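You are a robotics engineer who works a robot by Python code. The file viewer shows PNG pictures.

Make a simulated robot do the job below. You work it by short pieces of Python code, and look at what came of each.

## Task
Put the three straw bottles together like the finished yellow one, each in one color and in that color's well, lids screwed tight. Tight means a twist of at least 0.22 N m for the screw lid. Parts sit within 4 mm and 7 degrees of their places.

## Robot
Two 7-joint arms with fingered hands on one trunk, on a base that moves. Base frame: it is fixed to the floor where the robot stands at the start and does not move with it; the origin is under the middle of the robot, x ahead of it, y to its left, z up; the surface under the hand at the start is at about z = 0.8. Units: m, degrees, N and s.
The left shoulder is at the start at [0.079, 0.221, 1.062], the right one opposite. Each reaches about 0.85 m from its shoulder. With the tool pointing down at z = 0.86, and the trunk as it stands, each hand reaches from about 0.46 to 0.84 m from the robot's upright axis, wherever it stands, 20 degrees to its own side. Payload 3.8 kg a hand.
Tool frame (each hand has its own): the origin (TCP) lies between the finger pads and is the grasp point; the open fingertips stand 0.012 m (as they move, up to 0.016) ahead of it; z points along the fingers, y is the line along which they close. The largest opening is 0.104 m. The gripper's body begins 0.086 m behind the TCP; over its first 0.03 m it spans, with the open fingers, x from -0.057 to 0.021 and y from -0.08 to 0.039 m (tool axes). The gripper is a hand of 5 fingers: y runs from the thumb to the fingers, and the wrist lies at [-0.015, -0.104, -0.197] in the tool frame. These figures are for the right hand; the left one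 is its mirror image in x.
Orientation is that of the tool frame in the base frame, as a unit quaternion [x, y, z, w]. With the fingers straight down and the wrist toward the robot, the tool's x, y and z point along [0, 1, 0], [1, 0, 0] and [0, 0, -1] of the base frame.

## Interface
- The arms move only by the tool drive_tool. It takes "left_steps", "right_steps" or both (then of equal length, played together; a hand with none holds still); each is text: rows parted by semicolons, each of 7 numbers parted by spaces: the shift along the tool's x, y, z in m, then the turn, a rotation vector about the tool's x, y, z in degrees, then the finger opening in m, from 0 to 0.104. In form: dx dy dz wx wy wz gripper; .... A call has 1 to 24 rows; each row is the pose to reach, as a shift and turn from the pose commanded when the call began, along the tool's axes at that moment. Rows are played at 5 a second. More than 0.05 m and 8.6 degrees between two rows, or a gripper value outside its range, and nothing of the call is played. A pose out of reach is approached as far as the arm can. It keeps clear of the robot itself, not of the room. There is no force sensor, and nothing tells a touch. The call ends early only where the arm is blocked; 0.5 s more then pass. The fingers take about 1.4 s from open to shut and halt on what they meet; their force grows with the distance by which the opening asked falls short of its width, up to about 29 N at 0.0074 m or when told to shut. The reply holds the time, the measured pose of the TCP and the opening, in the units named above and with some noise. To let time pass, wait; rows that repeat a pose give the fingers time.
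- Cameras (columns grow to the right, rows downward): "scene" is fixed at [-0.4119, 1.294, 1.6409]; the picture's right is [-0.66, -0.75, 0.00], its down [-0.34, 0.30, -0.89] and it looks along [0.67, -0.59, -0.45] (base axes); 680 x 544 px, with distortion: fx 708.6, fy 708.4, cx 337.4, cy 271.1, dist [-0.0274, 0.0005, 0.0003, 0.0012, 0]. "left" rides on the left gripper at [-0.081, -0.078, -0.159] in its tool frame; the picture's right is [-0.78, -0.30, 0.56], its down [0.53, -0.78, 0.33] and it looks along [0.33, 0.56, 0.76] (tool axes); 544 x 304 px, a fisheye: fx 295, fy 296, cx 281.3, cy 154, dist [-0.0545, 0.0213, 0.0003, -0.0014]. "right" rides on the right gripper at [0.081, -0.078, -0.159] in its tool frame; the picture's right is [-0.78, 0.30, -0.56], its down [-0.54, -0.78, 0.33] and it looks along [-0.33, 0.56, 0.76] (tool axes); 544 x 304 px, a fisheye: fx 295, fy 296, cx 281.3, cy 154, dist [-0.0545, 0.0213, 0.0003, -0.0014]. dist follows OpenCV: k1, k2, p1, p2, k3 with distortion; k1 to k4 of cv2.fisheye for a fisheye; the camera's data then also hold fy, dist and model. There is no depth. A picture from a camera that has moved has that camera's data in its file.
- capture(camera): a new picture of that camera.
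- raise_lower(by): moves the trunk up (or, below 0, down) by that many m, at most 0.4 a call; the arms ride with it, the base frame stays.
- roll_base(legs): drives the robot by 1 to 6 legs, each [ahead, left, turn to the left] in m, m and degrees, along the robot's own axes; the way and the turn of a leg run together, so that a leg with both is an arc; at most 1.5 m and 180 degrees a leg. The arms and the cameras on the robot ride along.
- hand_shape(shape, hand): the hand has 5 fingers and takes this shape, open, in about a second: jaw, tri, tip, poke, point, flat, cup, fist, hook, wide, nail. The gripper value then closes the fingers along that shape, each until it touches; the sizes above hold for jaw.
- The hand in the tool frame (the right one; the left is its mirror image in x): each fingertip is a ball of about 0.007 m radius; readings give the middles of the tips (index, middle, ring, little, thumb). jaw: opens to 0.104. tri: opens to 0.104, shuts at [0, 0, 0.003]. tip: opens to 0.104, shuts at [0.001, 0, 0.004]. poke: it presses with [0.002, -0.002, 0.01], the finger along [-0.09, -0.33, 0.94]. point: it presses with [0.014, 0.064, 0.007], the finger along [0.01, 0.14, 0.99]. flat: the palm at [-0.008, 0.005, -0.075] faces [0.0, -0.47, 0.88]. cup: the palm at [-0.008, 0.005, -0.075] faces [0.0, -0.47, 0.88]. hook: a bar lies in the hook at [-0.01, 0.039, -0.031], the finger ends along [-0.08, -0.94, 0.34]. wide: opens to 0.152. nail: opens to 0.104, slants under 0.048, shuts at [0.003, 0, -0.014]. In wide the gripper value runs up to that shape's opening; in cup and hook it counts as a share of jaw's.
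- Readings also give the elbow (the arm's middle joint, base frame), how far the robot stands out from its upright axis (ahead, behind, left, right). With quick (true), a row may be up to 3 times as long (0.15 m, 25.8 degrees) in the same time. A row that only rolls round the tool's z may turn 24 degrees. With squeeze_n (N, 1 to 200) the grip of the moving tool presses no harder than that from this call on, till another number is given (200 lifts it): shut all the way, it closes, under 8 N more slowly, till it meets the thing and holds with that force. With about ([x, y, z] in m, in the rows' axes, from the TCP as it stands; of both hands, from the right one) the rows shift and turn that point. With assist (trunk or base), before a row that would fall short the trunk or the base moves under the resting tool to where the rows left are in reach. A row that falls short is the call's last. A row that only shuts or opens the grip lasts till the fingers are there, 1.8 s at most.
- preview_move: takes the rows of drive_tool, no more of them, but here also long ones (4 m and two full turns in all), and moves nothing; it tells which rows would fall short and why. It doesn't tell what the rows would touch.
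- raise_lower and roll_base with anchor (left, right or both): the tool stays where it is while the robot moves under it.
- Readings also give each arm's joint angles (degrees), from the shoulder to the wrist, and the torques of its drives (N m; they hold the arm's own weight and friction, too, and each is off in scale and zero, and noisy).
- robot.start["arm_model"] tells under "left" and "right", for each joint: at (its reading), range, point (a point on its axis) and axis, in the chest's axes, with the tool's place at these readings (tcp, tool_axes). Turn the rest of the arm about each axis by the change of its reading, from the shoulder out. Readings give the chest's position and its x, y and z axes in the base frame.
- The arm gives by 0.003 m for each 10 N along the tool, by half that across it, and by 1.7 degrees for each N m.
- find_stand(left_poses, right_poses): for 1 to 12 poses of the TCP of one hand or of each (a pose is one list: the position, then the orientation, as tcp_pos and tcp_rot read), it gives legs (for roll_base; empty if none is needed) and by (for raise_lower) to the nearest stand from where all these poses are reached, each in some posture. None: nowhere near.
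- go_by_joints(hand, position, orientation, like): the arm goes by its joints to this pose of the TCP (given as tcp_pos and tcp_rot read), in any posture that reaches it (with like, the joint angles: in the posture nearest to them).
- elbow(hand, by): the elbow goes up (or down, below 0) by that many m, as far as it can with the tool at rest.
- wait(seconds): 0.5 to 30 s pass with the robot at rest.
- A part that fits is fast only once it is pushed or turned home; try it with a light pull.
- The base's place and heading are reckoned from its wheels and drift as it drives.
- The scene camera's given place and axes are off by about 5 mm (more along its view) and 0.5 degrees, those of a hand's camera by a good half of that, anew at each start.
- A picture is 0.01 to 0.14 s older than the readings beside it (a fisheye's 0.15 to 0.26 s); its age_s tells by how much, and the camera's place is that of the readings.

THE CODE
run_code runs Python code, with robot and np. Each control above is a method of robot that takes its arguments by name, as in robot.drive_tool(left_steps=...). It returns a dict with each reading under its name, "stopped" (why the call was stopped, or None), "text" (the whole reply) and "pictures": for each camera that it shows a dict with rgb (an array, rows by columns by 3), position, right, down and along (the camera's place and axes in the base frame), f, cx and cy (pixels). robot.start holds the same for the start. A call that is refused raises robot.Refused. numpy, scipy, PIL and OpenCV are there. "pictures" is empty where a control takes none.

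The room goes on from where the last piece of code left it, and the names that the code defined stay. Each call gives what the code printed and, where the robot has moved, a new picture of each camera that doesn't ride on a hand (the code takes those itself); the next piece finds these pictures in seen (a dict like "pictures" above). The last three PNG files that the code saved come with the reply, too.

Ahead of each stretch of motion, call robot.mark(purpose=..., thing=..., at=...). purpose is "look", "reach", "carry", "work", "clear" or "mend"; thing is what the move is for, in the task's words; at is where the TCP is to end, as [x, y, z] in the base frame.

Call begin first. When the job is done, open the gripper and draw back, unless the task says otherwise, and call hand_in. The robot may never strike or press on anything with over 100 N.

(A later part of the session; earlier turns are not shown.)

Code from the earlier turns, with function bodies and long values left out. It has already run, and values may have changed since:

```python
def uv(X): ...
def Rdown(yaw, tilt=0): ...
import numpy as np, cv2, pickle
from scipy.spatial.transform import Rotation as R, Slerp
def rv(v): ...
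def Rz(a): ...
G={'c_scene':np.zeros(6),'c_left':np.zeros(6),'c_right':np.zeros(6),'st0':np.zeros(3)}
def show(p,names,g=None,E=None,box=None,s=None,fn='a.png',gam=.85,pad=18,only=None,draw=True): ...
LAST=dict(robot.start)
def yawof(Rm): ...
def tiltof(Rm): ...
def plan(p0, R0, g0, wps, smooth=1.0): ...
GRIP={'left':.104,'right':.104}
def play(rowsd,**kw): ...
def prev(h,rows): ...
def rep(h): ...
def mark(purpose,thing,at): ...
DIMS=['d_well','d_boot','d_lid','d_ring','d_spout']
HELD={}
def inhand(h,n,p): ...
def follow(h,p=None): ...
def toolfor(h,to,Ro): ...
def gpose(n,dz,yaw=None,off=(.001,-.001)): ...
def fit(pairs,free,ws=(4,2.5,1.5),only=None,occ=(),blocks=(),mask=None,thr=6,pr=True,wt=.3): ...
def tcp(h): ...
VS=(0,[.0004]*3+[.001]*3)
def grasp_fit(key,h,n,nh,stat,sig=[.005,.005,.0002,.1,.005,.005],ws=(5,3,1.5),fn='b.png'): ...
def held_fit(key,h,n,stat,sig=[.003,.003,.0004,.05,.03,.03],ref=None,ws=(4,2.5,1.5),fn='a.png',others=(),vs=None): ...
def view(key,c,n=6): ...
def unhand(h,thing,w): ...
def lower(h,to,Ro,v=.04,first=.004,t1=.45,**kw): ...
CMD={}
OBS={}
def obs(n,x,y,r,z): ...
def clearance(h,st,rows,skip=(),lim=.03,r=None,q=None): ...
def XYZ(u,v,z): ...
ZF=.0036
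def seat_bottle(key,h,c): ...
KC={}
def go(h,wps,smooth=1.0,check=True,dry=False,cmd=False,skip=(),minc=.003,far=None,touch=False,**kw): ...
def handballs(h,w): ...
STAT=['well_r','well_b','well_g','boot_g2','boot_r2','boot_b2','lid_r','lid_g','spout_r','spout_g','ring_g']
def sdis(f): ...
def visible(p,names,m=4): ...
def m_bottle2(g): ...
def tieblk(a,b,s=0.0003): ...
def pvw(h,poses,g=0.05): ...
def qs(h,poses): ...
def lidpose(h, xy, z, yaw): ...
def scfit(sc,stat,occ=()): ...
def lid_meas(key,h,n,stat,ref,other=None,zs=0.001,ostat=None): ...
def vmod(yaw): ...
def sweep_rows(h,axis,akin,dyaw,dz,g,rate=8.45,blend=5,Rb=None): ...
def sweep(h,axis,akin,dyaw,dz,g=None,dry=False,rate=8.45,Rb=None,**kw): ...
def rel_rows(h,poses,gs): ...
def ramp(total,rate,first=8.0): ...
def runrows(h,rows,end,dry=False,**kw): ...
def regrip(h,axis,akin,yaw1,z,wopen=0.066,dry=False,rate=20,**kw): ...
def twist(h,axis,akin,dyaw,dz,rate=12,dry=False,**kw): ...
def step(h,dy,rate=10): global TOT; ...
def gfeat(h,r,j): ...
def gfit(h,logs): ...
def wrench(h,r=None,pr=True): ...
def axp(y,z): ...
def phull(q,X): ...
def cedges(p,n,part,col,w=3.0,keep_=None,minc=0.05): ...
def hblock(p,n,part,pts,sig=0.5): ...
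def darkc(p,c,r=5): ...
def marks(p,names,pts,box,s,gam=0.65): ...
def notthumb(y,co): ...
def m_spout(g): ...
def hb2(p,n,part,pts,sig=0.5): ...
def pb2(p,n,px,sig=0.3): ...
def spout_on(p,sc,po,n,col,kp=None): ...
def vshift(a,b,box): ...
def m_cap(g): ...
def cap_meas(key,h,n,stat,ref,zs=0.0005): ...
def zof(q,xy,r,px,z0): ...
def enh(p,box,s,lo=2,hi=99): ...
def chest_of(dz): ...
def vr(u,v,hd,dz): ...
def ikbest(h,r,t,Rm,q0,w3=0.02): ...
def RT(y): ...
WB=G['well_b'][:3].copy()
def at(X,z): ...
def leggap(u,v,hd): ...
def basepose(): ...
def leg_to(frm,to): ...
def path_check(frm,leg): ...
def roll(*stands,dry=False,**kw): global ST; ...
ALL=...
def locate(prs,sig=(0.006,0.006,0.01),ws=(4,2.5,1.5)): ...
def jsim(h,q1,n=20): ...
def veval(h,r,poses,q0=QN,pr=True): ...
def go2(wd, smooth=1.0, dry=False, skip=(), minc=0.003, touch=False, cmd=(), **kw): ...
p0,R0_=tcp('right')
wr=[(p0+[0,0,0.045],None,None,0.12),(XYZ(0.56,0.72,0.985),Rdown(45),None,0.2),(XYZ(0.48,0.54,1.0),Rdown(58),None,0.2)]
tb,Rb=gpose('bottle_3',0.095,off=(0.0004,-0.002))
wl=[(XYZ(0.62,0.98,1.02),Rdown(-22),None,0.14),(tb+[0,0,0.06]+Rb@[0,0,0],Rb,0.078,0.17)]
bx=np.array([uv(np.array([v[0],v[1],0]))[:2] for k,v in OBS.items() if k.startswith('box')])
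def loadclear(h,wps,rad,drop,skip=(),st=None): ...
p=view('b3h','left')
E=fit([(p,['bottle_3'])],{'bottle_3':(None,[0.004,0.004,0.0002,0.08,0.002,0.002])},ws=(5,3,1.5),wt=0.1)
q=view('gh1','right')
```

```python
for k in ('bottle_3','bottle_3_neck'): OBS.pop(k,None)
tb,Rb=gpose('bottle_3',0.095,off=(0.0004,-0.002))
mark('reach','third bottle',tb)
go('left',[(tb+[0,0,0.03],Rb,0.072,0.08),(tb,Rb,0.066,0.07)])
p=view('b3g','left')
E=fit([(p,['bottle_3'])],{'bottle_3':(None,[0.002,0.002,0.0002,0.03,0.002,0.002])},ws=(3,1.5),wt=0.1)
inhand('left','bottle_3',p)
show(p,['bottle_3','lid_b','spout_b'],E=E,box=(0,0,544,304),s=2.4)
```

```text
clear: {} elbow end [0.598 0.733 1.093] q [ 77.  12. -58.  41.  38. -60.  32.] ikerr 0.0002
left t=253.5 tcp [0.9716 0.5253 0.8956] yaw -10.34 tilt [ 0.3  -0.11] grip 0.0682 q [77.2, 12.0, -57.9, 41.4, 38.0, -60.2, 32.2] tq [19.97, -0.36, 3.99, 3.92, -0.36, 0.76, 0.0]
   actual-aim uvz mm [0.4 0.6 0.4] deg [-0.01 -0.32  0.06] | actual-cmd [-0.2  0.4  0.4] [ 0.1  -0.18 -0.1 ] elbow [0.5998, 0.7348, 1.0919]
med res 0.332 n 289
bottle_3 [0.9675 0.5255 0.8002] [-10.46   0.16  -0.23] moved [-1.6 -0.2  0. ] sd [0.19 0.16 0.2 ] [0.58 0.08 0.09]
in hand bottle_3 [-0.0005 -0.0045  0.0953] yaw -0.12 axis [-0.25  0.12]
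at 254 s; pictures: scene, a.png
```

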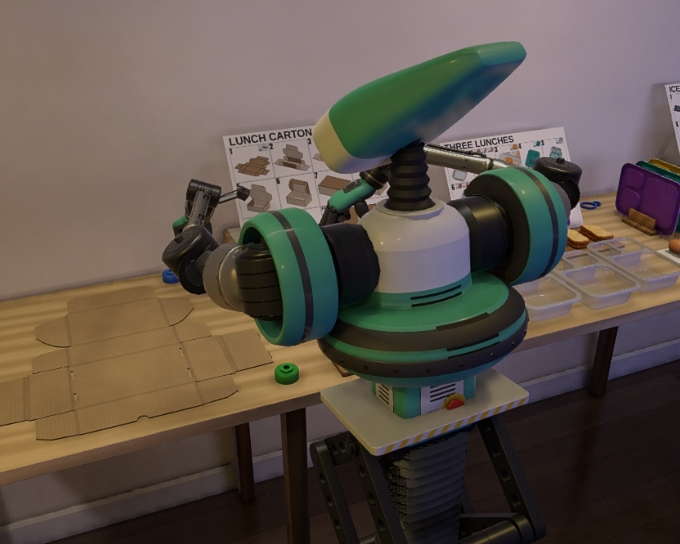

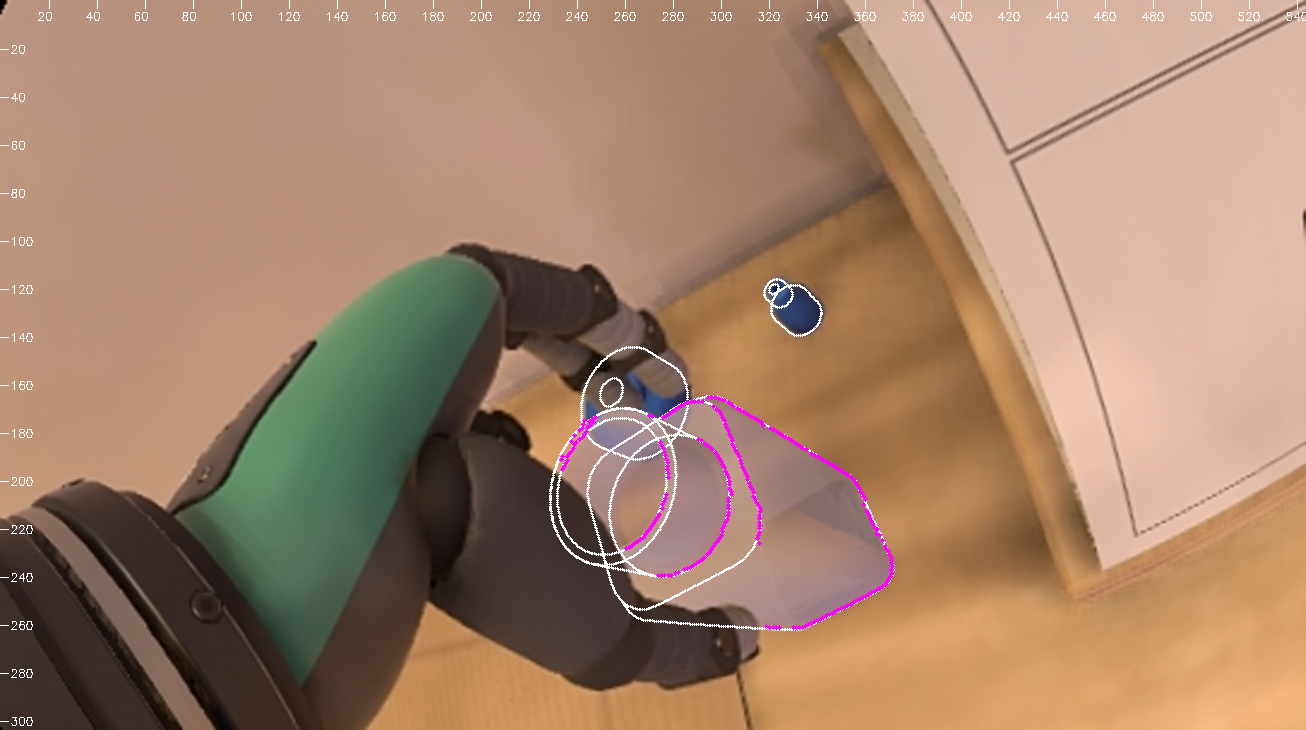

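```python
r=play({'left':np.array([[-0.0006,-0.002,0,0,0,0,0.056],[-0.0006,-0.002,0,0,0,0,0.0]])},squeeze_n=25)
rep('left'); print(LAST['left_fingertips'])
KC.pop('left',None)
p=grasp_fit('b3c','left','bottle_3','bottle_bh',[])
```

```text
left t=255.0 tcp [0.9706 0.525  0.8949] yaw -10.29 tilt [ 0.27 -0.06] grip 0.0427 q [76.9, 12.4, -58.0, 42.4, 37.8, -60.6, 32.8] tq [20.15, -0.58, 4.16, 3.92, -0.36, 0.75, 0.03]
[[-0.0099, 0.0269, 0.0043], [0.0091, 0.027, 0.004], [0.0248, -0.0061, -0.0588], [0.0358, -0.0079, -0.0641], [-0.0006, -0.0323, 0.003]]
med res 0.193 n 257
bottle_bh [0.9679 0.5264 0.8002] [-10.54   0.41  -0.35] moved [ 0.3  0.9 -0.1] sd [0.19 0.2  0.19] [0.62 0.11 0.1 ]
in hand bottle_bh [ 0.0009 -0.0034  0.0947] yaw -0.24 axis [-0.47  0.  ]
at 255 s; pictures: scene, b.png
```

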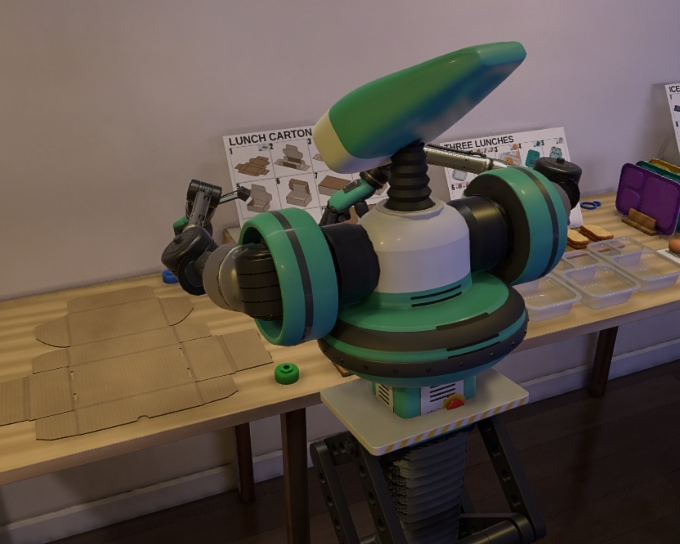

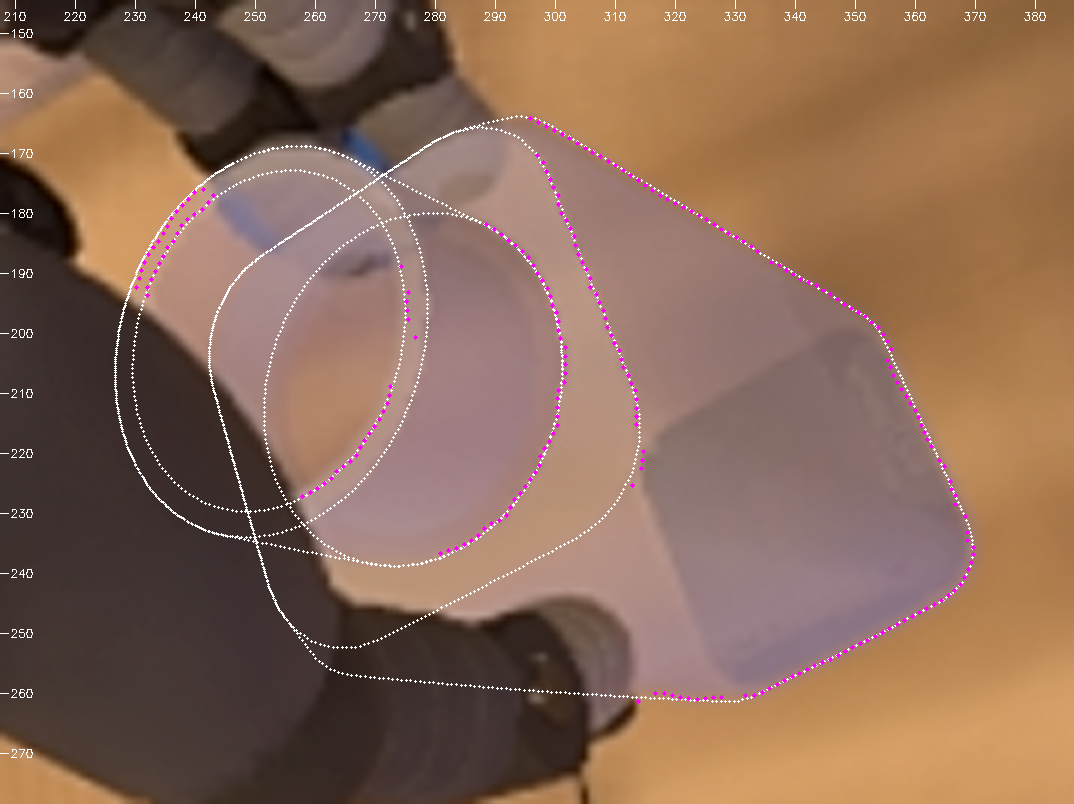

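```python
p0,R0_=tcp('left')
wl=[(p0+[0,0,0.04],None,None,0.12),(XYZ(0.65,0.86,0.985),Rdown(-20),None,0.2),(XYZ(0.526,0.908,1.0),Rdown(-29.7),None,0.2)]
loadclear('left',wl,0.031,0.096)
go('left',wl,dry=True)
roll((0.01,0.06,15),dry=True)
sdis(leg_to); sdis(path_check)
```

```text
load clearance {'box': np.float64(0.059), 'lid_b': np.float64(0.056), 'spout_b': np.float64(0.059)}
   clear: {} elbow end [0.498 0.999 1.132] q [ 68.  70. -54. 114.  69. -69.  27.] ikerr 0.0002
11 rows: every row is in reach
leg [-0.105 -0.546 11.209] gaps (legs, table edge) [0.044 0.044]
at 255 s; pictures: scene
```

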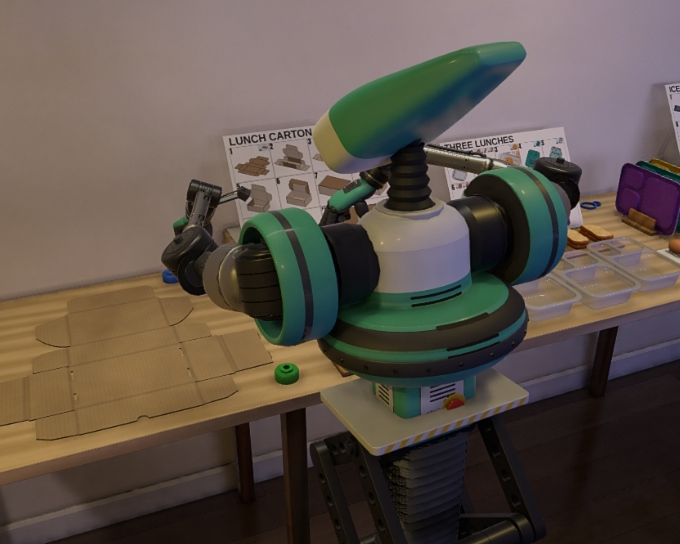

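```python
mark('carry','third bottle to the blue well',at(WB,0.945))
go('left',wl)
r=roll((0.01,0.06,15))
print(r['text'][:300])
pl=view('w1l','left'); pr_=view('w1r','right')
print(visible(pl,ALL),visible(pr_,ALL))
follow('left',pl); follow('right',pr_)
show(pl,visible(pl,ALL)+['bottle_bh'],box=(0,0,544,304),s=2.4)
show(pr_,visible(pr_,ALL)+['bottle_gh'],box=(0,0,544,304),s=2.4,fn='b.png')
```

```text
clear: {} elbow end [0.498 0.999 1.132] q [ 68.  70. -54. 114.  69. -69.  27.] ikerr 0.0002
left t=257.7 tcp [0.7842 0.694  0.9999] yaw -29.66 tilt [-0.19 -0.07] grip 0.0384 q [59.2, 67.7, -43.3, 114.8, 66.7, -72.4, 26.0] tq [11.53, 3.98, 7.73, 1.27, -0.29, 0.71, 0.0]
   actual-aim uvz mm [-2.5 -1.1 -0.1] deg [-0.13  0.16  0.04] | actual-cmd [-2.5 -1.1 -0.1] [-0.13  0.16  0.04] elbow [0.5003, 0.9956, 1.1126]
leg [-0.105 -0.546 11.209] gaps (legs, table edge) [0.044 0.044]
now at [ 0.018  0.06  15.191] clock 261.6 None
clock: 261.6
left_tcp_pos: [0.568, 0.2712, 1.0]
left_tcp_rot: [0.811, 0.585, -0.003, 0.0]
left_grip_width: 0.0382
left_shape: tri
left_fingertips: [[-0.0099, 0.0269, 0.0043], [0.0091, 0.027, 0.004], [0.0248, -0.0045, -0.0656], [0.0367, -0.0053, -0.0704], [-0.0008, -0.0318, 0.0032]]
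left_joint angles
['spout_g', 'ring_g', 'lid_b', 'bottle_2', 'bottle_3', 'straw_2', 'straw_3', 'cap_2'] ['well_g', 'boot_g2', 'spout_g', 'ring_g', 'lid_b', 'bottle_2', 'bottle_3', 'straw_2', 'straw_3', 'cap_2']
at 262 s; pictures: scene, a.png, b.png
```

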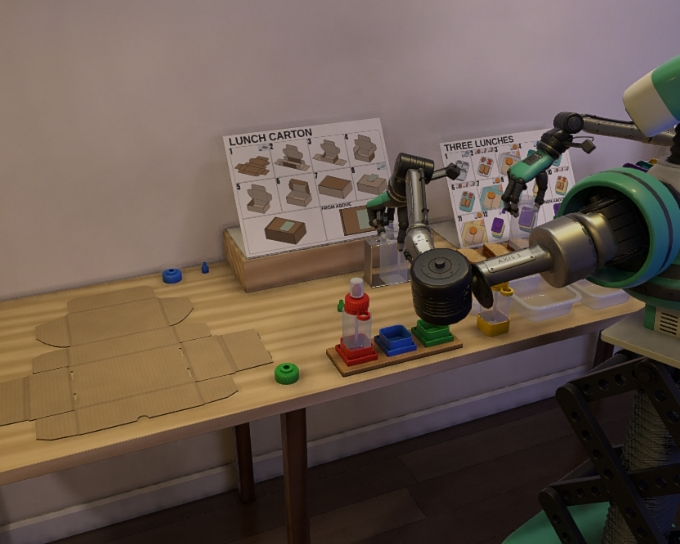

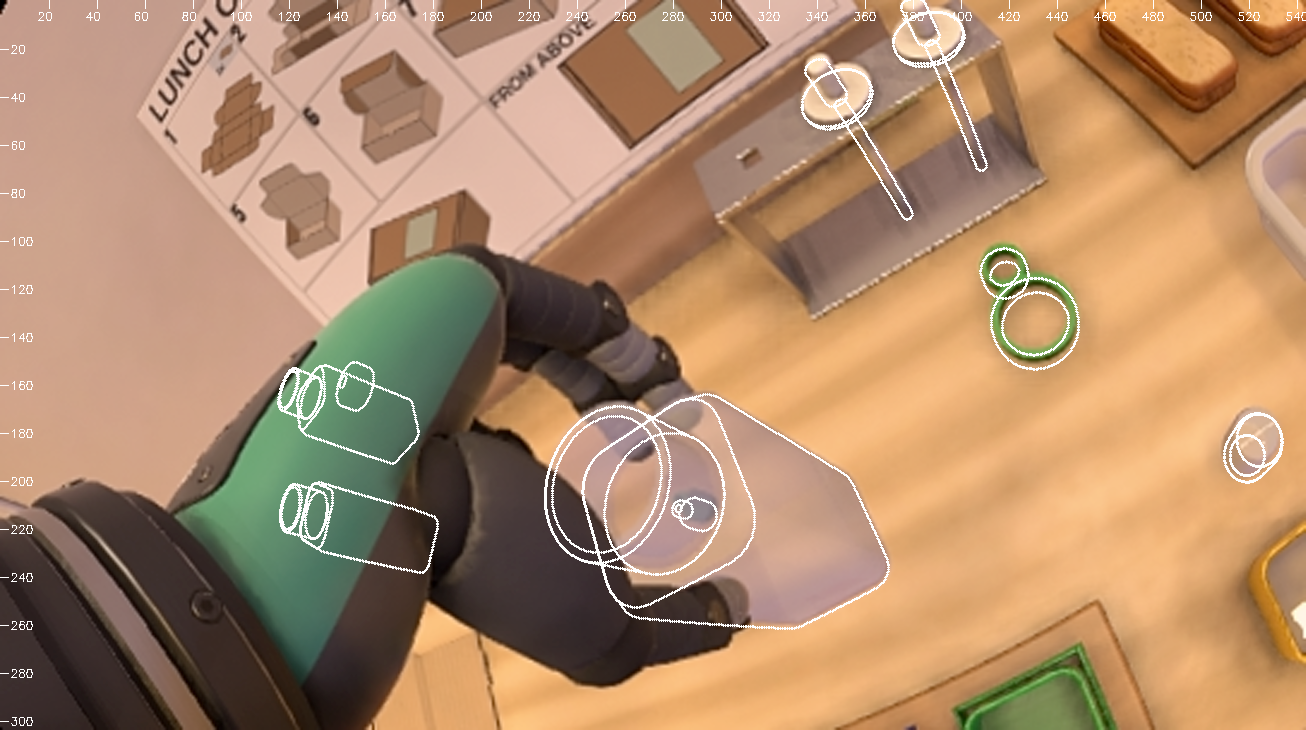

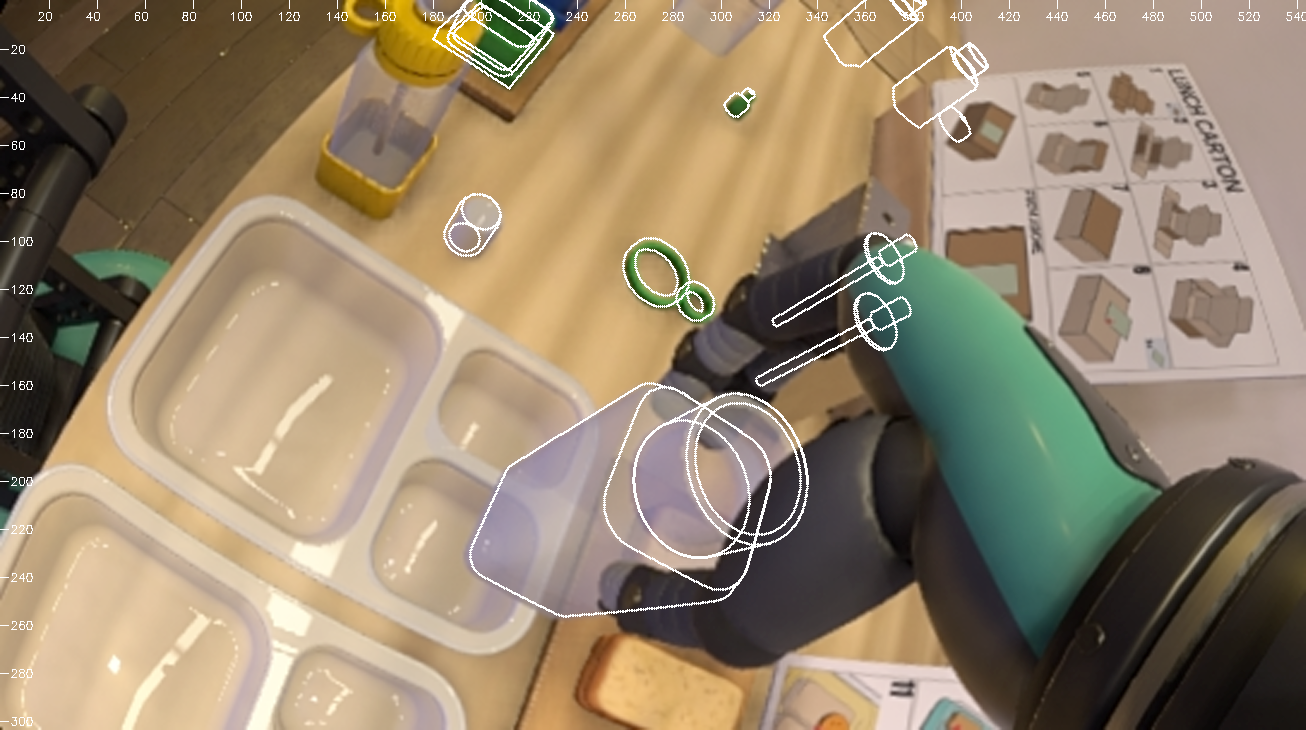

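```python
for k in ('bottle_2','bottle_3'): ALL.remove(k)
E=locate([(pl,['ring_g','cap_2','straw_2','straw_3','well_g']),(pr_,['ring_g','cap_2','spout_g','well_g'])])
print(basepose(),G['boot_b2'],G['boot_g2'],G['zb'],G['well_b'],G['well_g'],VS,STAT)
show(pl,['ring_g','cap_2','straw_2','straw_3','well_g'],E=E,box=(300,0,544,304),s=3.5)
show(pr_,['ring_g','cap_2','spout_g','well_g'],E=E,box=(150,0,340,150),s=5,fn='b.png')
```

```text
med res 0.218 n 818
st2 [-0.0034  0.0061  0.006 ] [0.0001 0.0004 0.0008]
(np.float64(0.015676278760925644), np.float64(0.059342358731816654), np.float64(15.442174158007976)) [ 0.4673  0.3661  0.8124 -0.3313  0.      0.    ] [ 0.4388  0.2806  0.8124 -0.335   0.      0.    ] [0.8124] [ 0.4679  0.3662  0.8124 -0.3265  0.      0.    ] [ 0.4389  0.281   0.8124 -0.3265  0.      0.    ] (0, [0.0004, 0.0004, 0.0004, 0.001, 0.001, 0.001]) ['well_r', 'well_b', 'well_g', 'boot_g2', 'boot_r2', 'boot_b2', 'lid_r', 'lid_g', 'spout_r', 'spout_g', 'ring_g']
at 262 s; pictures: a.png, b.png
```

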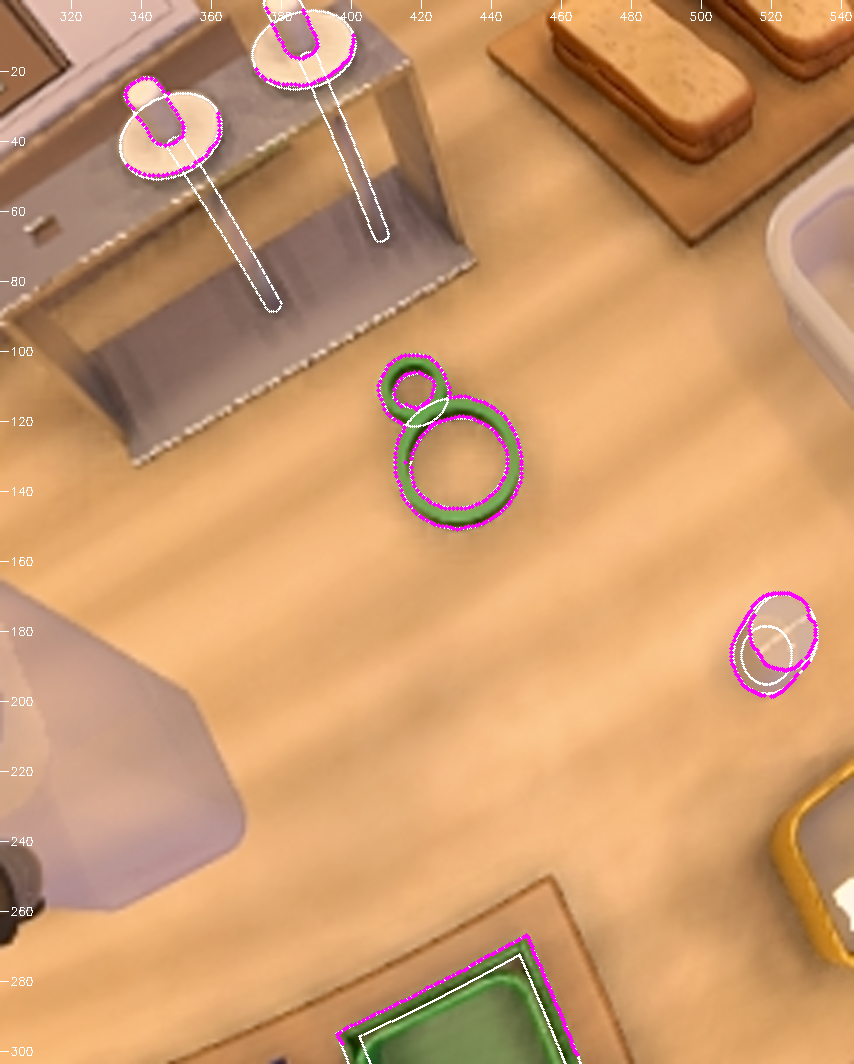

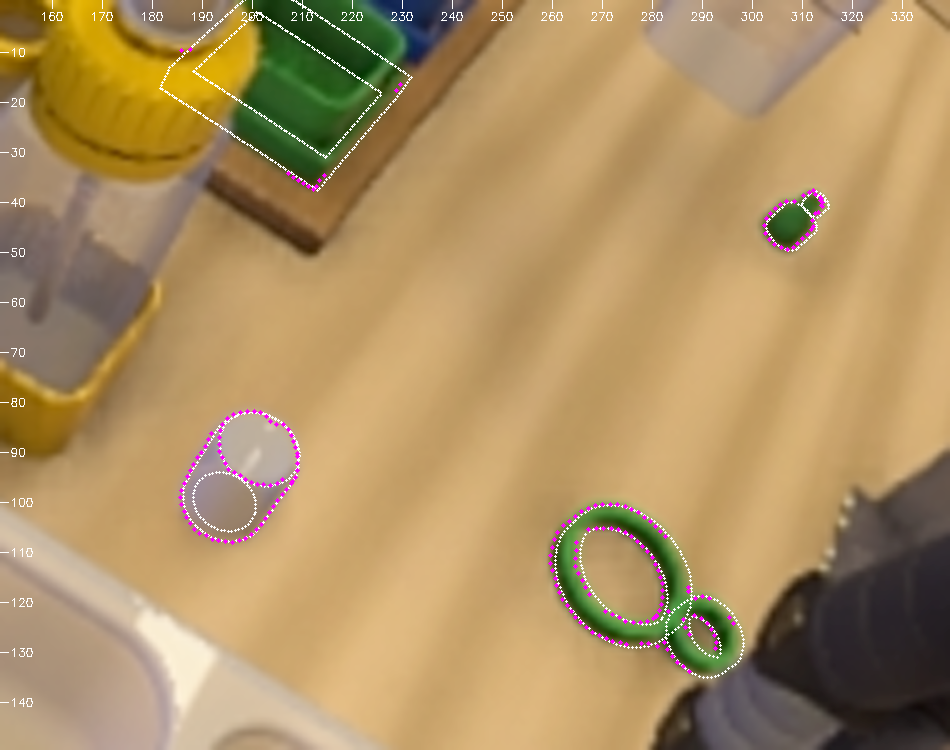

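```python
STAT=['well_r','well_b','well_g','boot_g2','boot_b2','lid_g','spout_g','ring_g','cap_2','straw_2','straw_3']
def Rob(yaw): return Rz(np.radians(yaw)) if True else None
print(Rz(0.5))
follow('left',pl); print(G['bottle_bh'])
yb=np.degrees(G['boot_b2'][3])
th,Rh=toolfor('left',at(G['boot_b2'],0.851),Rz(np.radians(yb)))
tf,Rf_=toolfor('left',at(G['boot_b2'],0.8151),Rz(np.radians(yb)))
print(th,yawof(Rh),tiltof(Rh))
wl=[(th+[0,0,0.035]+XYZ(0.02,-0.008,0),Rh,None,0.14),(th,Rh,None,0.07)]
loadclear('left',wl,0.027,0.095)
go('left',wl+[(tf,Rh,0.066,0.05)],dry=True)
```

```text
[[ 1.     -0.0087  0.    ]
 [ 0.0087  1.      0.    ]
 [ 0.      0.      1.    ]]
[ 0.5598  0.2823  0.9052 -0.3181  0.0048  0.0028]
[0.4707 0.366  0.9457] -0.08742222185525851 [-0.0006 -0.4738]
load clearance {'bottle_r': np.float64(0.037), 'boot_r': np.float64(0.034), 'boot_b': np.float64(0.007), 'boot_g': np.float64(0.035), 'well_r': np.float64(0.039), 'well_b': np.float64(0.027), 'well_g': np.float64(0.04), 'bottle_r_lid': np.float64(0.038), 'bottle_r_loop': np.float64(0.056), 'cap_rr': np.float64(0.049)}
   clear: {'bottle_r': (19, 'curl', 13), 'bottle_r_lid': (7, 'curl', 11), 'cap_rr': (15, 'curl', 13)} elbow end [0.114 0.554 1.207] q [ 38. 100. -47. 132.  54. -47.  56.] ikerr 0.0002
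13 rows: every row is in reach
at 262 s; pictures: scene
```

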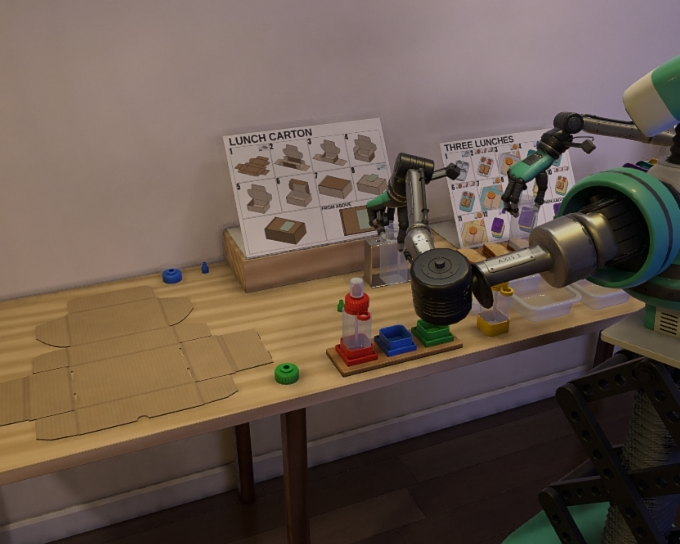

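```python
th,Rh=toolfor('left',at(G['boot_b2'],0.851),Rz(yb))
tf,Rf_=toolfor('left',at(G['boot_b2'],0.8151),Rz(yb))
print(th,yawof(Rh),tiltof(Rh))
wl=[(th+[0,0,0.035]+XYZ(0.02,-0.008,0),Rh,None,0.14),(th,Rh,None,0.07)]
loadclear('left',wl,0.027,0.095)
go('left',wl+[(tf,Rh,0.066,0.05)],dry=True)
sdis(handballs)
```

```text
[0.4705 0.3649 0.9457] -18.736290531865393 [-0.152  -0.4487]
load clearance {'bottle_r': np.float64(0.038), 'boot_r': np.float64(0.035), 'boot_b': np.float64(0.007), 'boot_g': np.float64(0.034), 'well_r': np.float64(0.04), 'well_b': np.float64(0.027), 'well_g': np.float64(0.04), 'bottle_r_lid': np.float64(0.039), 'bottle_r_loop': np.float64(0.057), 'cap_rr': np.float64(0.05)}
   clear: {'bottle_r': (27, 'curl', 13), 'bottle_r_lid': (17, 'curl', 13), 'cap_rr': (26, 'palm', 13)} elbow end [0.109 0.553 1.216] q [ 37. 102. -48. 127.  74. -35.  24.] ikerr 0.0002
13 rows: every row is in reach
at 262 s; pictures: scene
```

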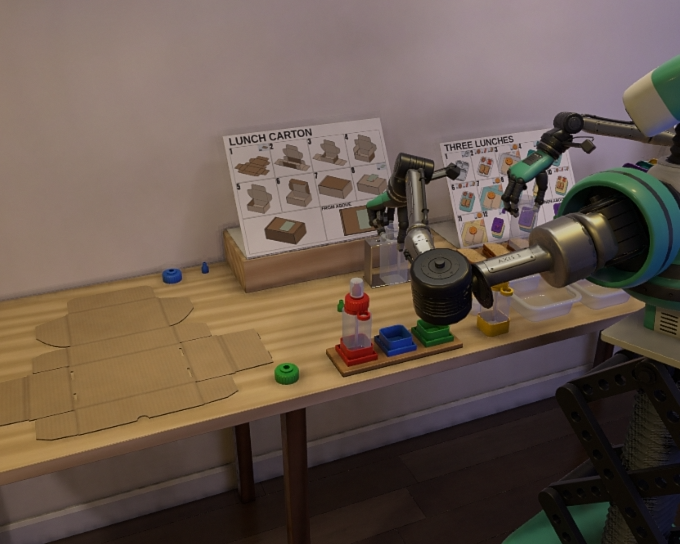

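```python
mark('carry','bottle into the blue boot',tf)
go('left',wl)
p=held_fit('bb1','left','bottle_bh',['well_g','boot_g2','well_b','ring_g','spout_g'],sig=[0.003,0.003,0.0004,0.04,0.02,0.02],ref='boot_b2')
print(visible(p,STAT))
show(p,['bottle_bh','boot_b2','well_g','boot_g2','well_b','ring_g'],box=(0,0,544,304),s=2.4,fn='b.png')
```

```text
clear: {'cap_rr': (29, 'curl', 9)} elbow end [0.099 0.552 1.225] q [ 42. 104. -46. 129.  81. -40.  21.] ikerr 0.0002
left t=263.6 tcp [0.4703 0.3644 0.9465] yaw -19.00 tilt [-0.38 -0.47] grip 0.0381 q [45.3, 103.2, -49.0, 128.3, 81.0, -40.6, 19.4] tq [5.69, 6.83, 7.32, -0.74, -0.17, 0.71, 0.03]
   actual-aim uvz mm [-0.1 -0.5  0.7] deg [-0.09  0.21 -0.27] | actual-cmd [-0.1 -0.5  0.7] [-0.09  0.21 -0.27] elbow [0.0952, 0.5504, 1.222]
med res 0.133 n 653
v_bb1 [0.3 0.8 0.3] [0.01 0.09 0.  ] sd [0.2 0.2 0.3] [0.04 0.04 0.04]
med res 0.180 n 258
bottle_bh [0.4676 0.3656 0.8519] [-18.34  -0.38   0.7 ] moved [ 0.4 -1.2 -0.3] sd [0.21 0.18 0.31] [0.52 0.12 0.13]
in hand bottle_bh [-0.0001 -0.0027  0.095 ] yaw 0.62 axis [0.09 0.37]
bottle_bh off boot_b2 (u,v,z) mm [ 0.4 -0.4 39.5] yaw 0.64 tilt [-0.38  0.7 ]
['well_r', 'well_b', 'well_g', 'boot_g2', 'boot_b2', 'spout_g', 'ring_g', 'cap_2']
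at 264 s; pictures: scene, a.png, b.png
```

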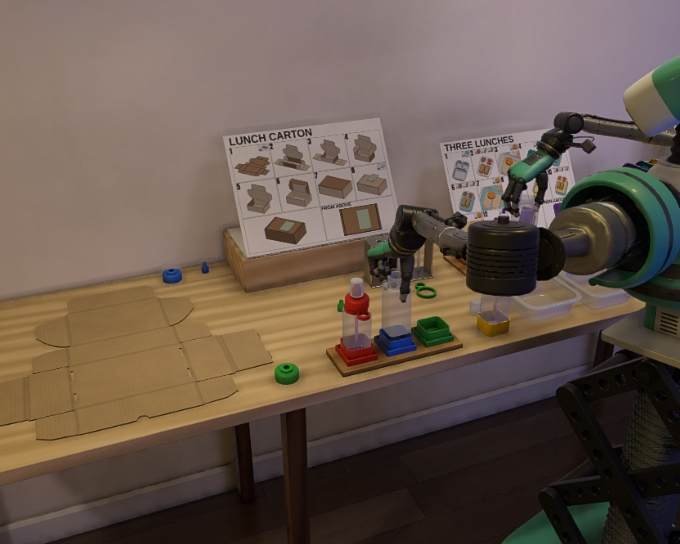

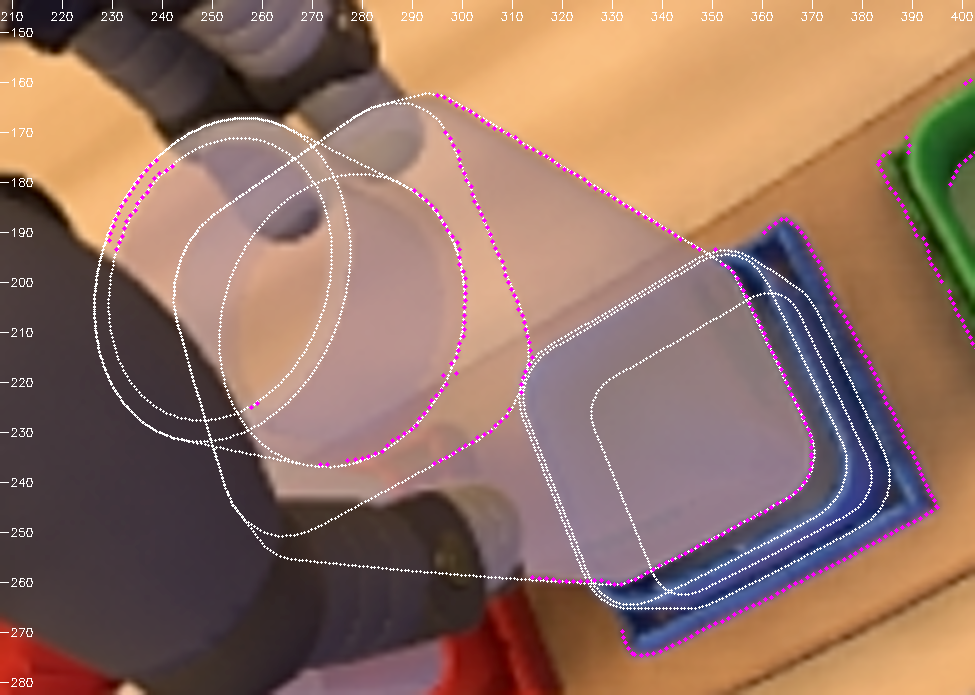

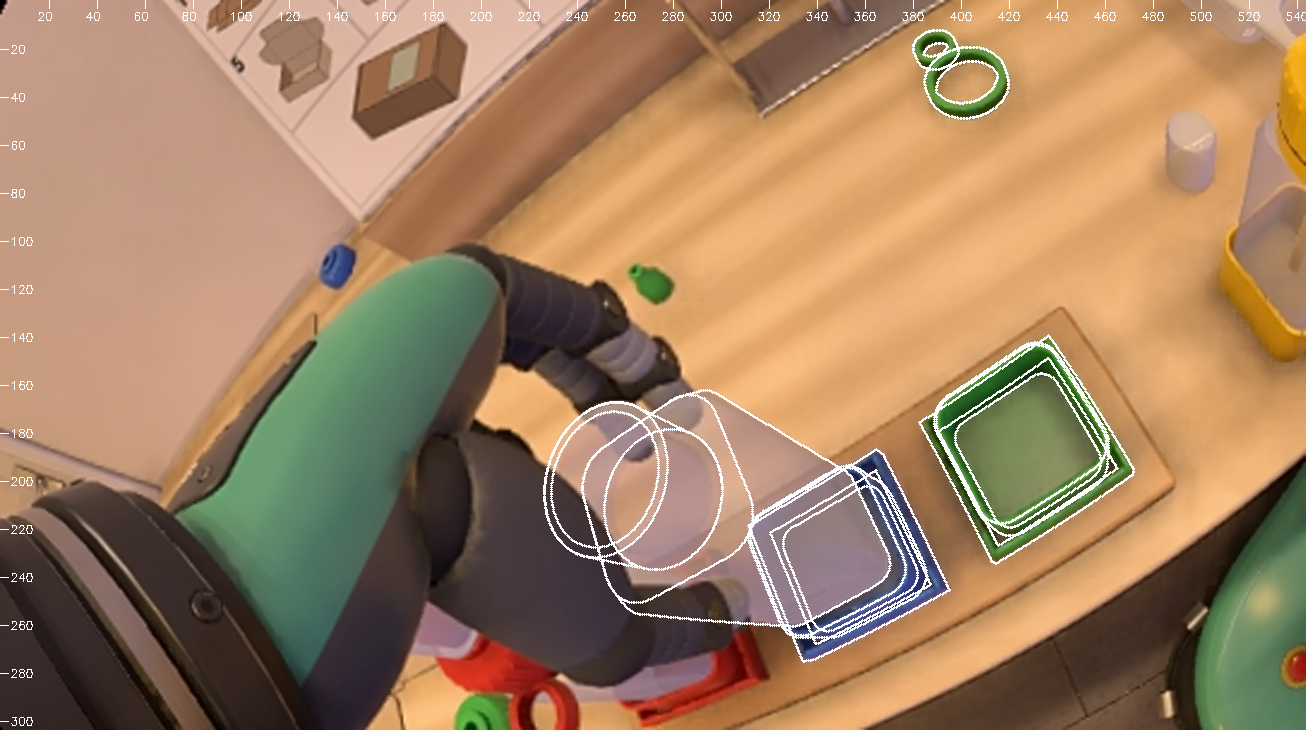

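```python
sdis(tcp)
w0=wrench('left')
lower('left',at(G['boot_b2'],G['zb'][0]+ZF-0.0012),Rz(yb),v=0.05,touch=True)
w1=wrench('left')
p=held_fit('bb2','left','bottle_bh',['well_g','boot_g2','well_b','spout_g'],sig=[0.002,0.002,0.0006,0.03,0.02,0.02],ref='boot_b2')
```

```text
F [-0.5 -0.1 -1.2] M [-0.09 -0.19 -0.04] sdMz 0.09 d [ 0.06 -0.1   0.46 -0.25 -0.02 -0.05  0.03]
   clear: {'bottle_r': (27, 'curl', 8), 'bottle_r_lid': (17, 'curl', 8), 'cap_rr': (27, 'palm', 8)} elbow end [0.106 0.553 1.216] q [ 40. 102. -51. 128.  73. -35.  23.] ikerr 0.0001
left t=265.6 tcp [0.4694 0.364  0.9115] yaw -19.44 tilt [ 0.72 -0.03] grip 0.0381 q [42.3, 101.6, -52.7, 128.0, 72.4, -35.5, 23.3] tq [4.18, 6.71, 5.3, 0.08, -0.17, 0.2, -0.01]
   actual-aim uvz mm [ 0.6 -1.2  1.6] deg [ 0.11 -0.32  0.17] | actual-cmd [ 0.5 -0.4  2.5] [ 0.13 -0.22  0.03] elbow [0.1059, 0.5526, 1.2125]
F [0.1 0.6 3.7] M [-0.23 -0.05 -0.16] sdMz 0.10 d [-1.57 -0.55 -1.44  0.08  0.   -0.55 -0.01]
med res 0.121 n 518
v_bb2 [-0.3  0.6 -0.2] [ 0.06  0.   -0.03] sd [0.2 0.2 0.3] [0.05 0.05 0.05]
med res 0.243 n 275
bottle_bh [0.4731 0.3669 0.8162] [-18.88   0.62  -2.85] moved [ 5.5  1.3 -0.1] sd [0.26 0.2  0.4 ] [0.59 0.12 0.14]
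in hand bottle_bh [0.003  0.0021 0.0952] yaw 0.53 axis [-1.29 -1.85]
bottle_bh off boot_b2 (u,v,z) mm [5.2 2.6 3.7] yaw 0.1 tilt [ 0.62 -2.85]
at 266 s; pictures: scene, a.png
```

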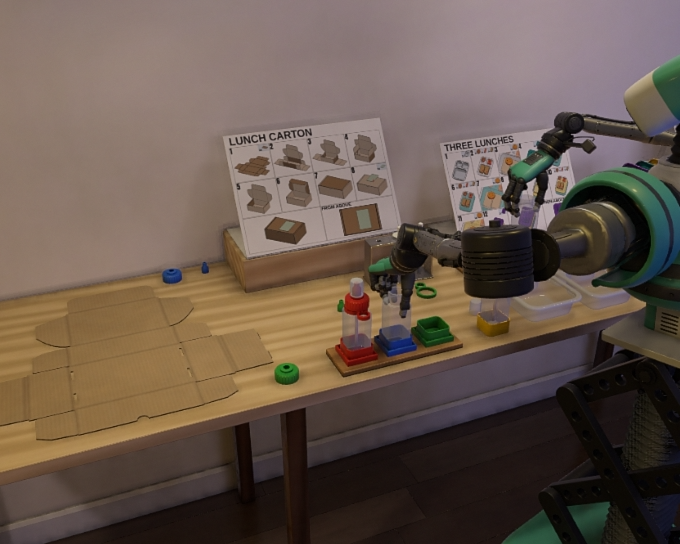

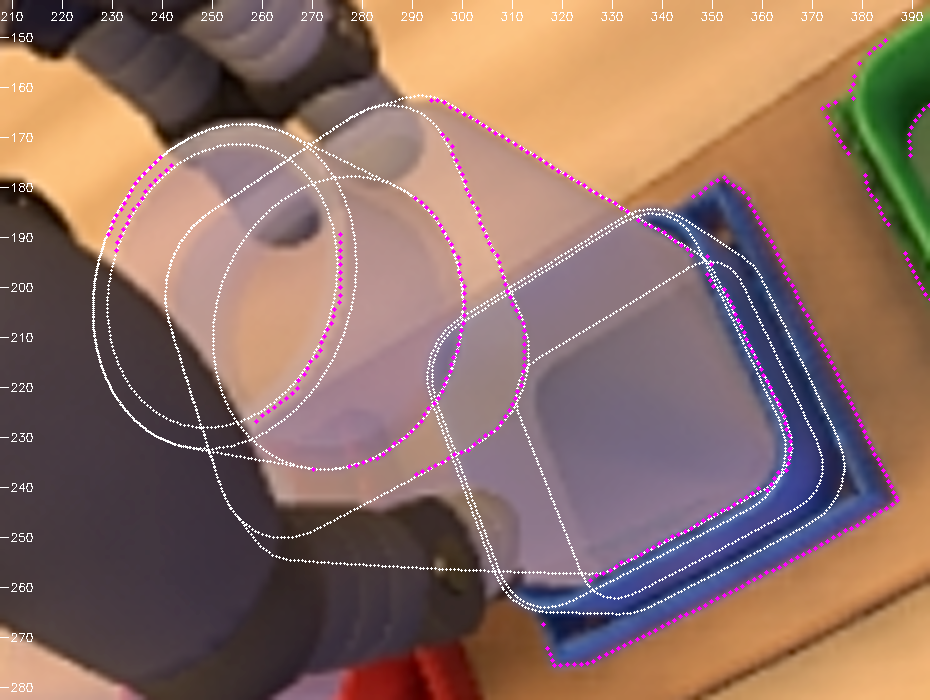

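```python
p=seat_bottle('bb3','left','b')
inhand('left','bottle_b',p)
```

```text
med res 0.139 n 919
v_bb3 [-0.4  0.7 -0.1] [ 0.01 -0.02 -0.06] sd [0.2 0.2 0.2] [0.04 0.04 0.03]
boot_b2 [0.4674 0.3659 0.8124] [-19.   0.   0.] moved [ 0.1 -0.2  0. ] sd [0.53 0.37 0.  ] [0.55 0.   0.  ]
med res 0.172 n 170
bottle_b [0.4675 0.3659 0.8158] [-19.03   0.05   0.02] moved [ 0.2 -0.   0.3] sd [0.42 0.31 0.36] [0.62 0.17 0.19]
bottle_b off boot_b2 (u,v,z) mm [0.2 0.  3.3] yaw -0.04 tilt [0.05 0.02]
in hand bottle_b [ 0.0002 -0.0027  0.0956] yaw 0.45 axis [0.19 0.68]
at 266 s; pictures: a.png
```

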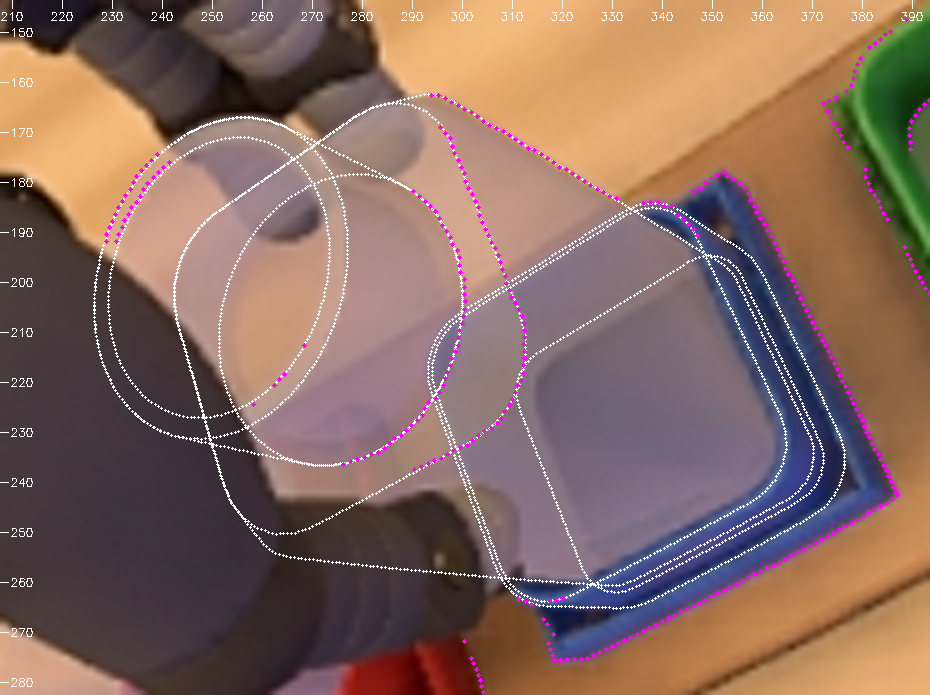

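```python
unhand('left','bottle in the blue boot',0.066); HELD.pop('left',None); KC.pop('left',None)
rep('left')
obs('bottle_b',*G['bottle_b'][:2],0.025,0.92); obs('bottle_b_neck',*G['bottle_b'][:2],0.019,0.944)
p0,R0_=tcp('left')
wl=[(p0+[0,0,0.06],None,None,0.15),(XYZ(0.41,0.54,1.02),RT(-15),None,0.2),(XYZ(0.50,0.74,1.03),RT(-55),0.05,0.2)]
yg=np.degrees(G['boot_g2'][3])+90
th,Rh=toolfor('right',at(G['boot_g2'],0.851),Rz(yg))
tf,_=toolfor('right',at(G['boot_g2'],0.8151),Rz(yg))
print(th,yawof(Rh),tiltof(Rh))
wr=[(XYZ(0.46,0.20,1.0),None,None,0.09),(XYZ(0.42,0.35,0.995),Rh,None,0.16),(th+[0,0,0.035]+XYZ(0.015,-0.004,0),Rh,None,0.14),(th,Rh,None,0.07)]
loadclear('right',wr,0.027,0.095)
go2({'left':wl,'right':wr},dry=True,skip=('bottle_b',))
go('right',wr+[(tf,Rh,0.066,0.05)],dry=True)
print(DIMS, {k:G[k] for k in DIMS} if isinstance(DIMS,(list,dict)) else '')
```

```text
left t=267.3 tcp [0.4688 0.3647 0.9084] yaw -19.49 tilt [ 0.47 -0.05] grip 0.0648 q [42.1, 101.5, -52.9, 127.9, 72.2, -35.4, 23.4] tq [6.0, 7.46, 6.76, 0.05, -0.16, 0.72, 0.0]
[0.4382 0.2819 0.9465] 70.61928308344295 [ 0.0425 -0.0164]
load clearance {'boot_b': np.float64(0.034), 'boot_g': np.float64(0.008), 'lunch': np.float64(0.055), 'lunchb': np.float64(0.055), 'well_b': np.float64(0.04), 'well_g': np.float64(0.028), 'bottle_b': np.float64(0.037), 'bottle_b_neck': np.float64(0.043)}
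   clear: {'bottle_r': (27, 'curl', 0), 'bottle_r_lid': (18, 'curl', 0), 'cap_rr': (27, 'palm', 0)} elbow end [0.352 0.394 1.217] q [  94.   41.  -44.   19.   80. -110.  -92.] ikerr 0.1156
left 13 rows: left hand would fall short: row 10, 11, 12, 13 (row 10: the arm is stretched; short by 0.005 m and 1.0 degrees; no clear posture reaches the last pose from here; it does with the base 0.2 m ahead and 0.0 to the left; with assist the robot looks for a place from which the rows are in reach)
   clear: {} elbow end [ 0.347 -0.147  1.097] q [ 80.  -4. -79.  85.  65. -63.  13.] ikerr 0.0005
right 21 rows: every row is in reach
tcp-tcp distance [0.45 0.44 0.42 0.4  0.39 0.39 0.4  0.41 0.43 0.43 0.44 0.43 0.41 0.39 0.39 0.38 0.38 0.38 0.38 0.39 0.39]
   clear: {'bottle_b': (11, 'finger', 24), 'bottle_b_neck': (8, 'finger', 24)} elbow end [ 0.34  -0.147  1.075] q [ 76.  -4. -81.  83.  61. -61.  12.] ikerr 0.0005
24 rows: every row is in reach
['d_well', 'd_boot', 'd_lid', 'd_ring', 'd_spout'] {'d_well': array([0.0339, 0.0297, 0.0108]), 'd_boot': array([0.0287, 0.011 , 0.0314, 0.0008, 0.0257, 0.0036, 0.0313]), 'd_lid': array([0.0246, 0.018 , 0.011 , 0.0253, 0.0066]), 'd_ring': array([0.0246, 0.0195, 0.0074, 0.035 , 0.0135, 0.0091]), 'd_spout': array([0.009 , 0.0126, 0.0049, 0.0276, 0.0022, 0.0091, 0.0001])}
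at 267 s; pictures: scene
```

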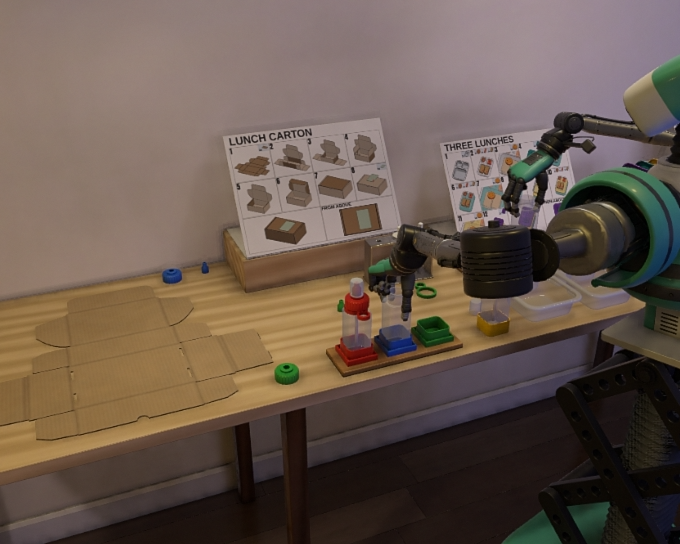

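```python
wl=[(p0+[0,0,0.06],None,None,0.15),(XYZ(0.385,0.53,1.025),RT(0),None,0.2),(XYZ(0.40,0.76,1.04),RT(0),0.05,0.2)]
wr=[(XYZ(0.455,0.20,1.0),None,None,0.12),(XYZ(0.42,0.35,0.995),Rh,None,0.19),(th+[0,0,0.035]+XYZ(0.015,-0.004,0),Rh,None,0.16),(th,Rh,None,0.07)]
if go2({'left':wl,'right':wr},dry=True,skip=('bottle_b',)):
    mark('carry','bottle into the green boot',tf)
    go2({'left':wl,'right':wr},skip=('bottle_b',))
    p=view('gb0','right'); print(visible(p,STAT))
    follow('right',p)
    show(p,visible(p,STAT)+['bottle_gh','bottle_b'],box=(0,0,544,304),s=2.4,fn='b.png')
```

```text
clear: {'bottle_r': (27, 'curl', 0), 'bottle_r_lid': (18, 'curl', 0), 'cap_rr': (27, 'palm', 0)} elbow end [0.237 0.517 1.151] q [ 77.  68. -45.  55.  88. -76. -34.] ikerr 0.0002
left 13 rows: every row is in reach
   clear: {} elbow end [ 0.347 -0.147  1.097] q [ 80.  -4. -79.  85.  65. -63.  13.] ikerr 0.0003
right 18 rows: every row is in reach
tcp-tcp distance [0.45 0.43 0.41 0.38 0.37 0.37 0.37 0.37 0.38 0.38 0.38 0.39 0.38 0.37 0.37 0.37 0.37 0.37]
   clear: {'bottle_r': (27, 'curl', 0), 'bottle_r_lid': (18, 'curl', 0), 'cap_rr': (27, 'palm', 0)} elbow end [0.237 0.517 1.151] q [ 77.  68. -45.  55.  88. -76. -34.] ikerr 0.0002
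   clear: {} elbow end [ 0.347 -0.147  1.097] q [ 80.  -4. -79.  85.  65. -63.  13.] ikerr 0.0003
tcp-tcp distance [0.45 0.43 0.41 0.38 0.37 0.37 0.37 0.37 0.38 0.38 0.38 0.39 0.38 0.37 0.37 0.37 0.37 0.37]
left t=271.3 tcp [0.6193 0.5938 1.0407] yaw -18.30 tilt [0.02 0.18] grip 0.0501 q [71.3, 66.3, -34.4, 55.6, 83.0, -79.0, -34.1] tq [12.42, 5.58, 5.52, 3.1, 0.38, 0.64, 0.02]
   actual-aim uvz mm [-1.1 -0.3  0.7] elbow [0.2408, 0.5147, 1.1425]
right t=271.3 tcp [0.4376 0.2829 0.9456] yaw 70.43 tilt [ 0.13 -0.22] grip 0.0383 q [88.8, -3.2, -87.9, 84.3, 72.1, -56.1, 16.5] tq [14.35, -1.74, 8.61, 0.31, -0.23, 0.87, 0.1]
   actual-aim uvz mm [-0.8  0.7 -0.9] elbow [0.3562, -0.1525, 1.1354]
['well_r', 'well_b', 'well_g', 'boot_g2', 'boot_b2', 'lid_g', 'spout_g']
at 271 s; pictures: scene, b.png
```

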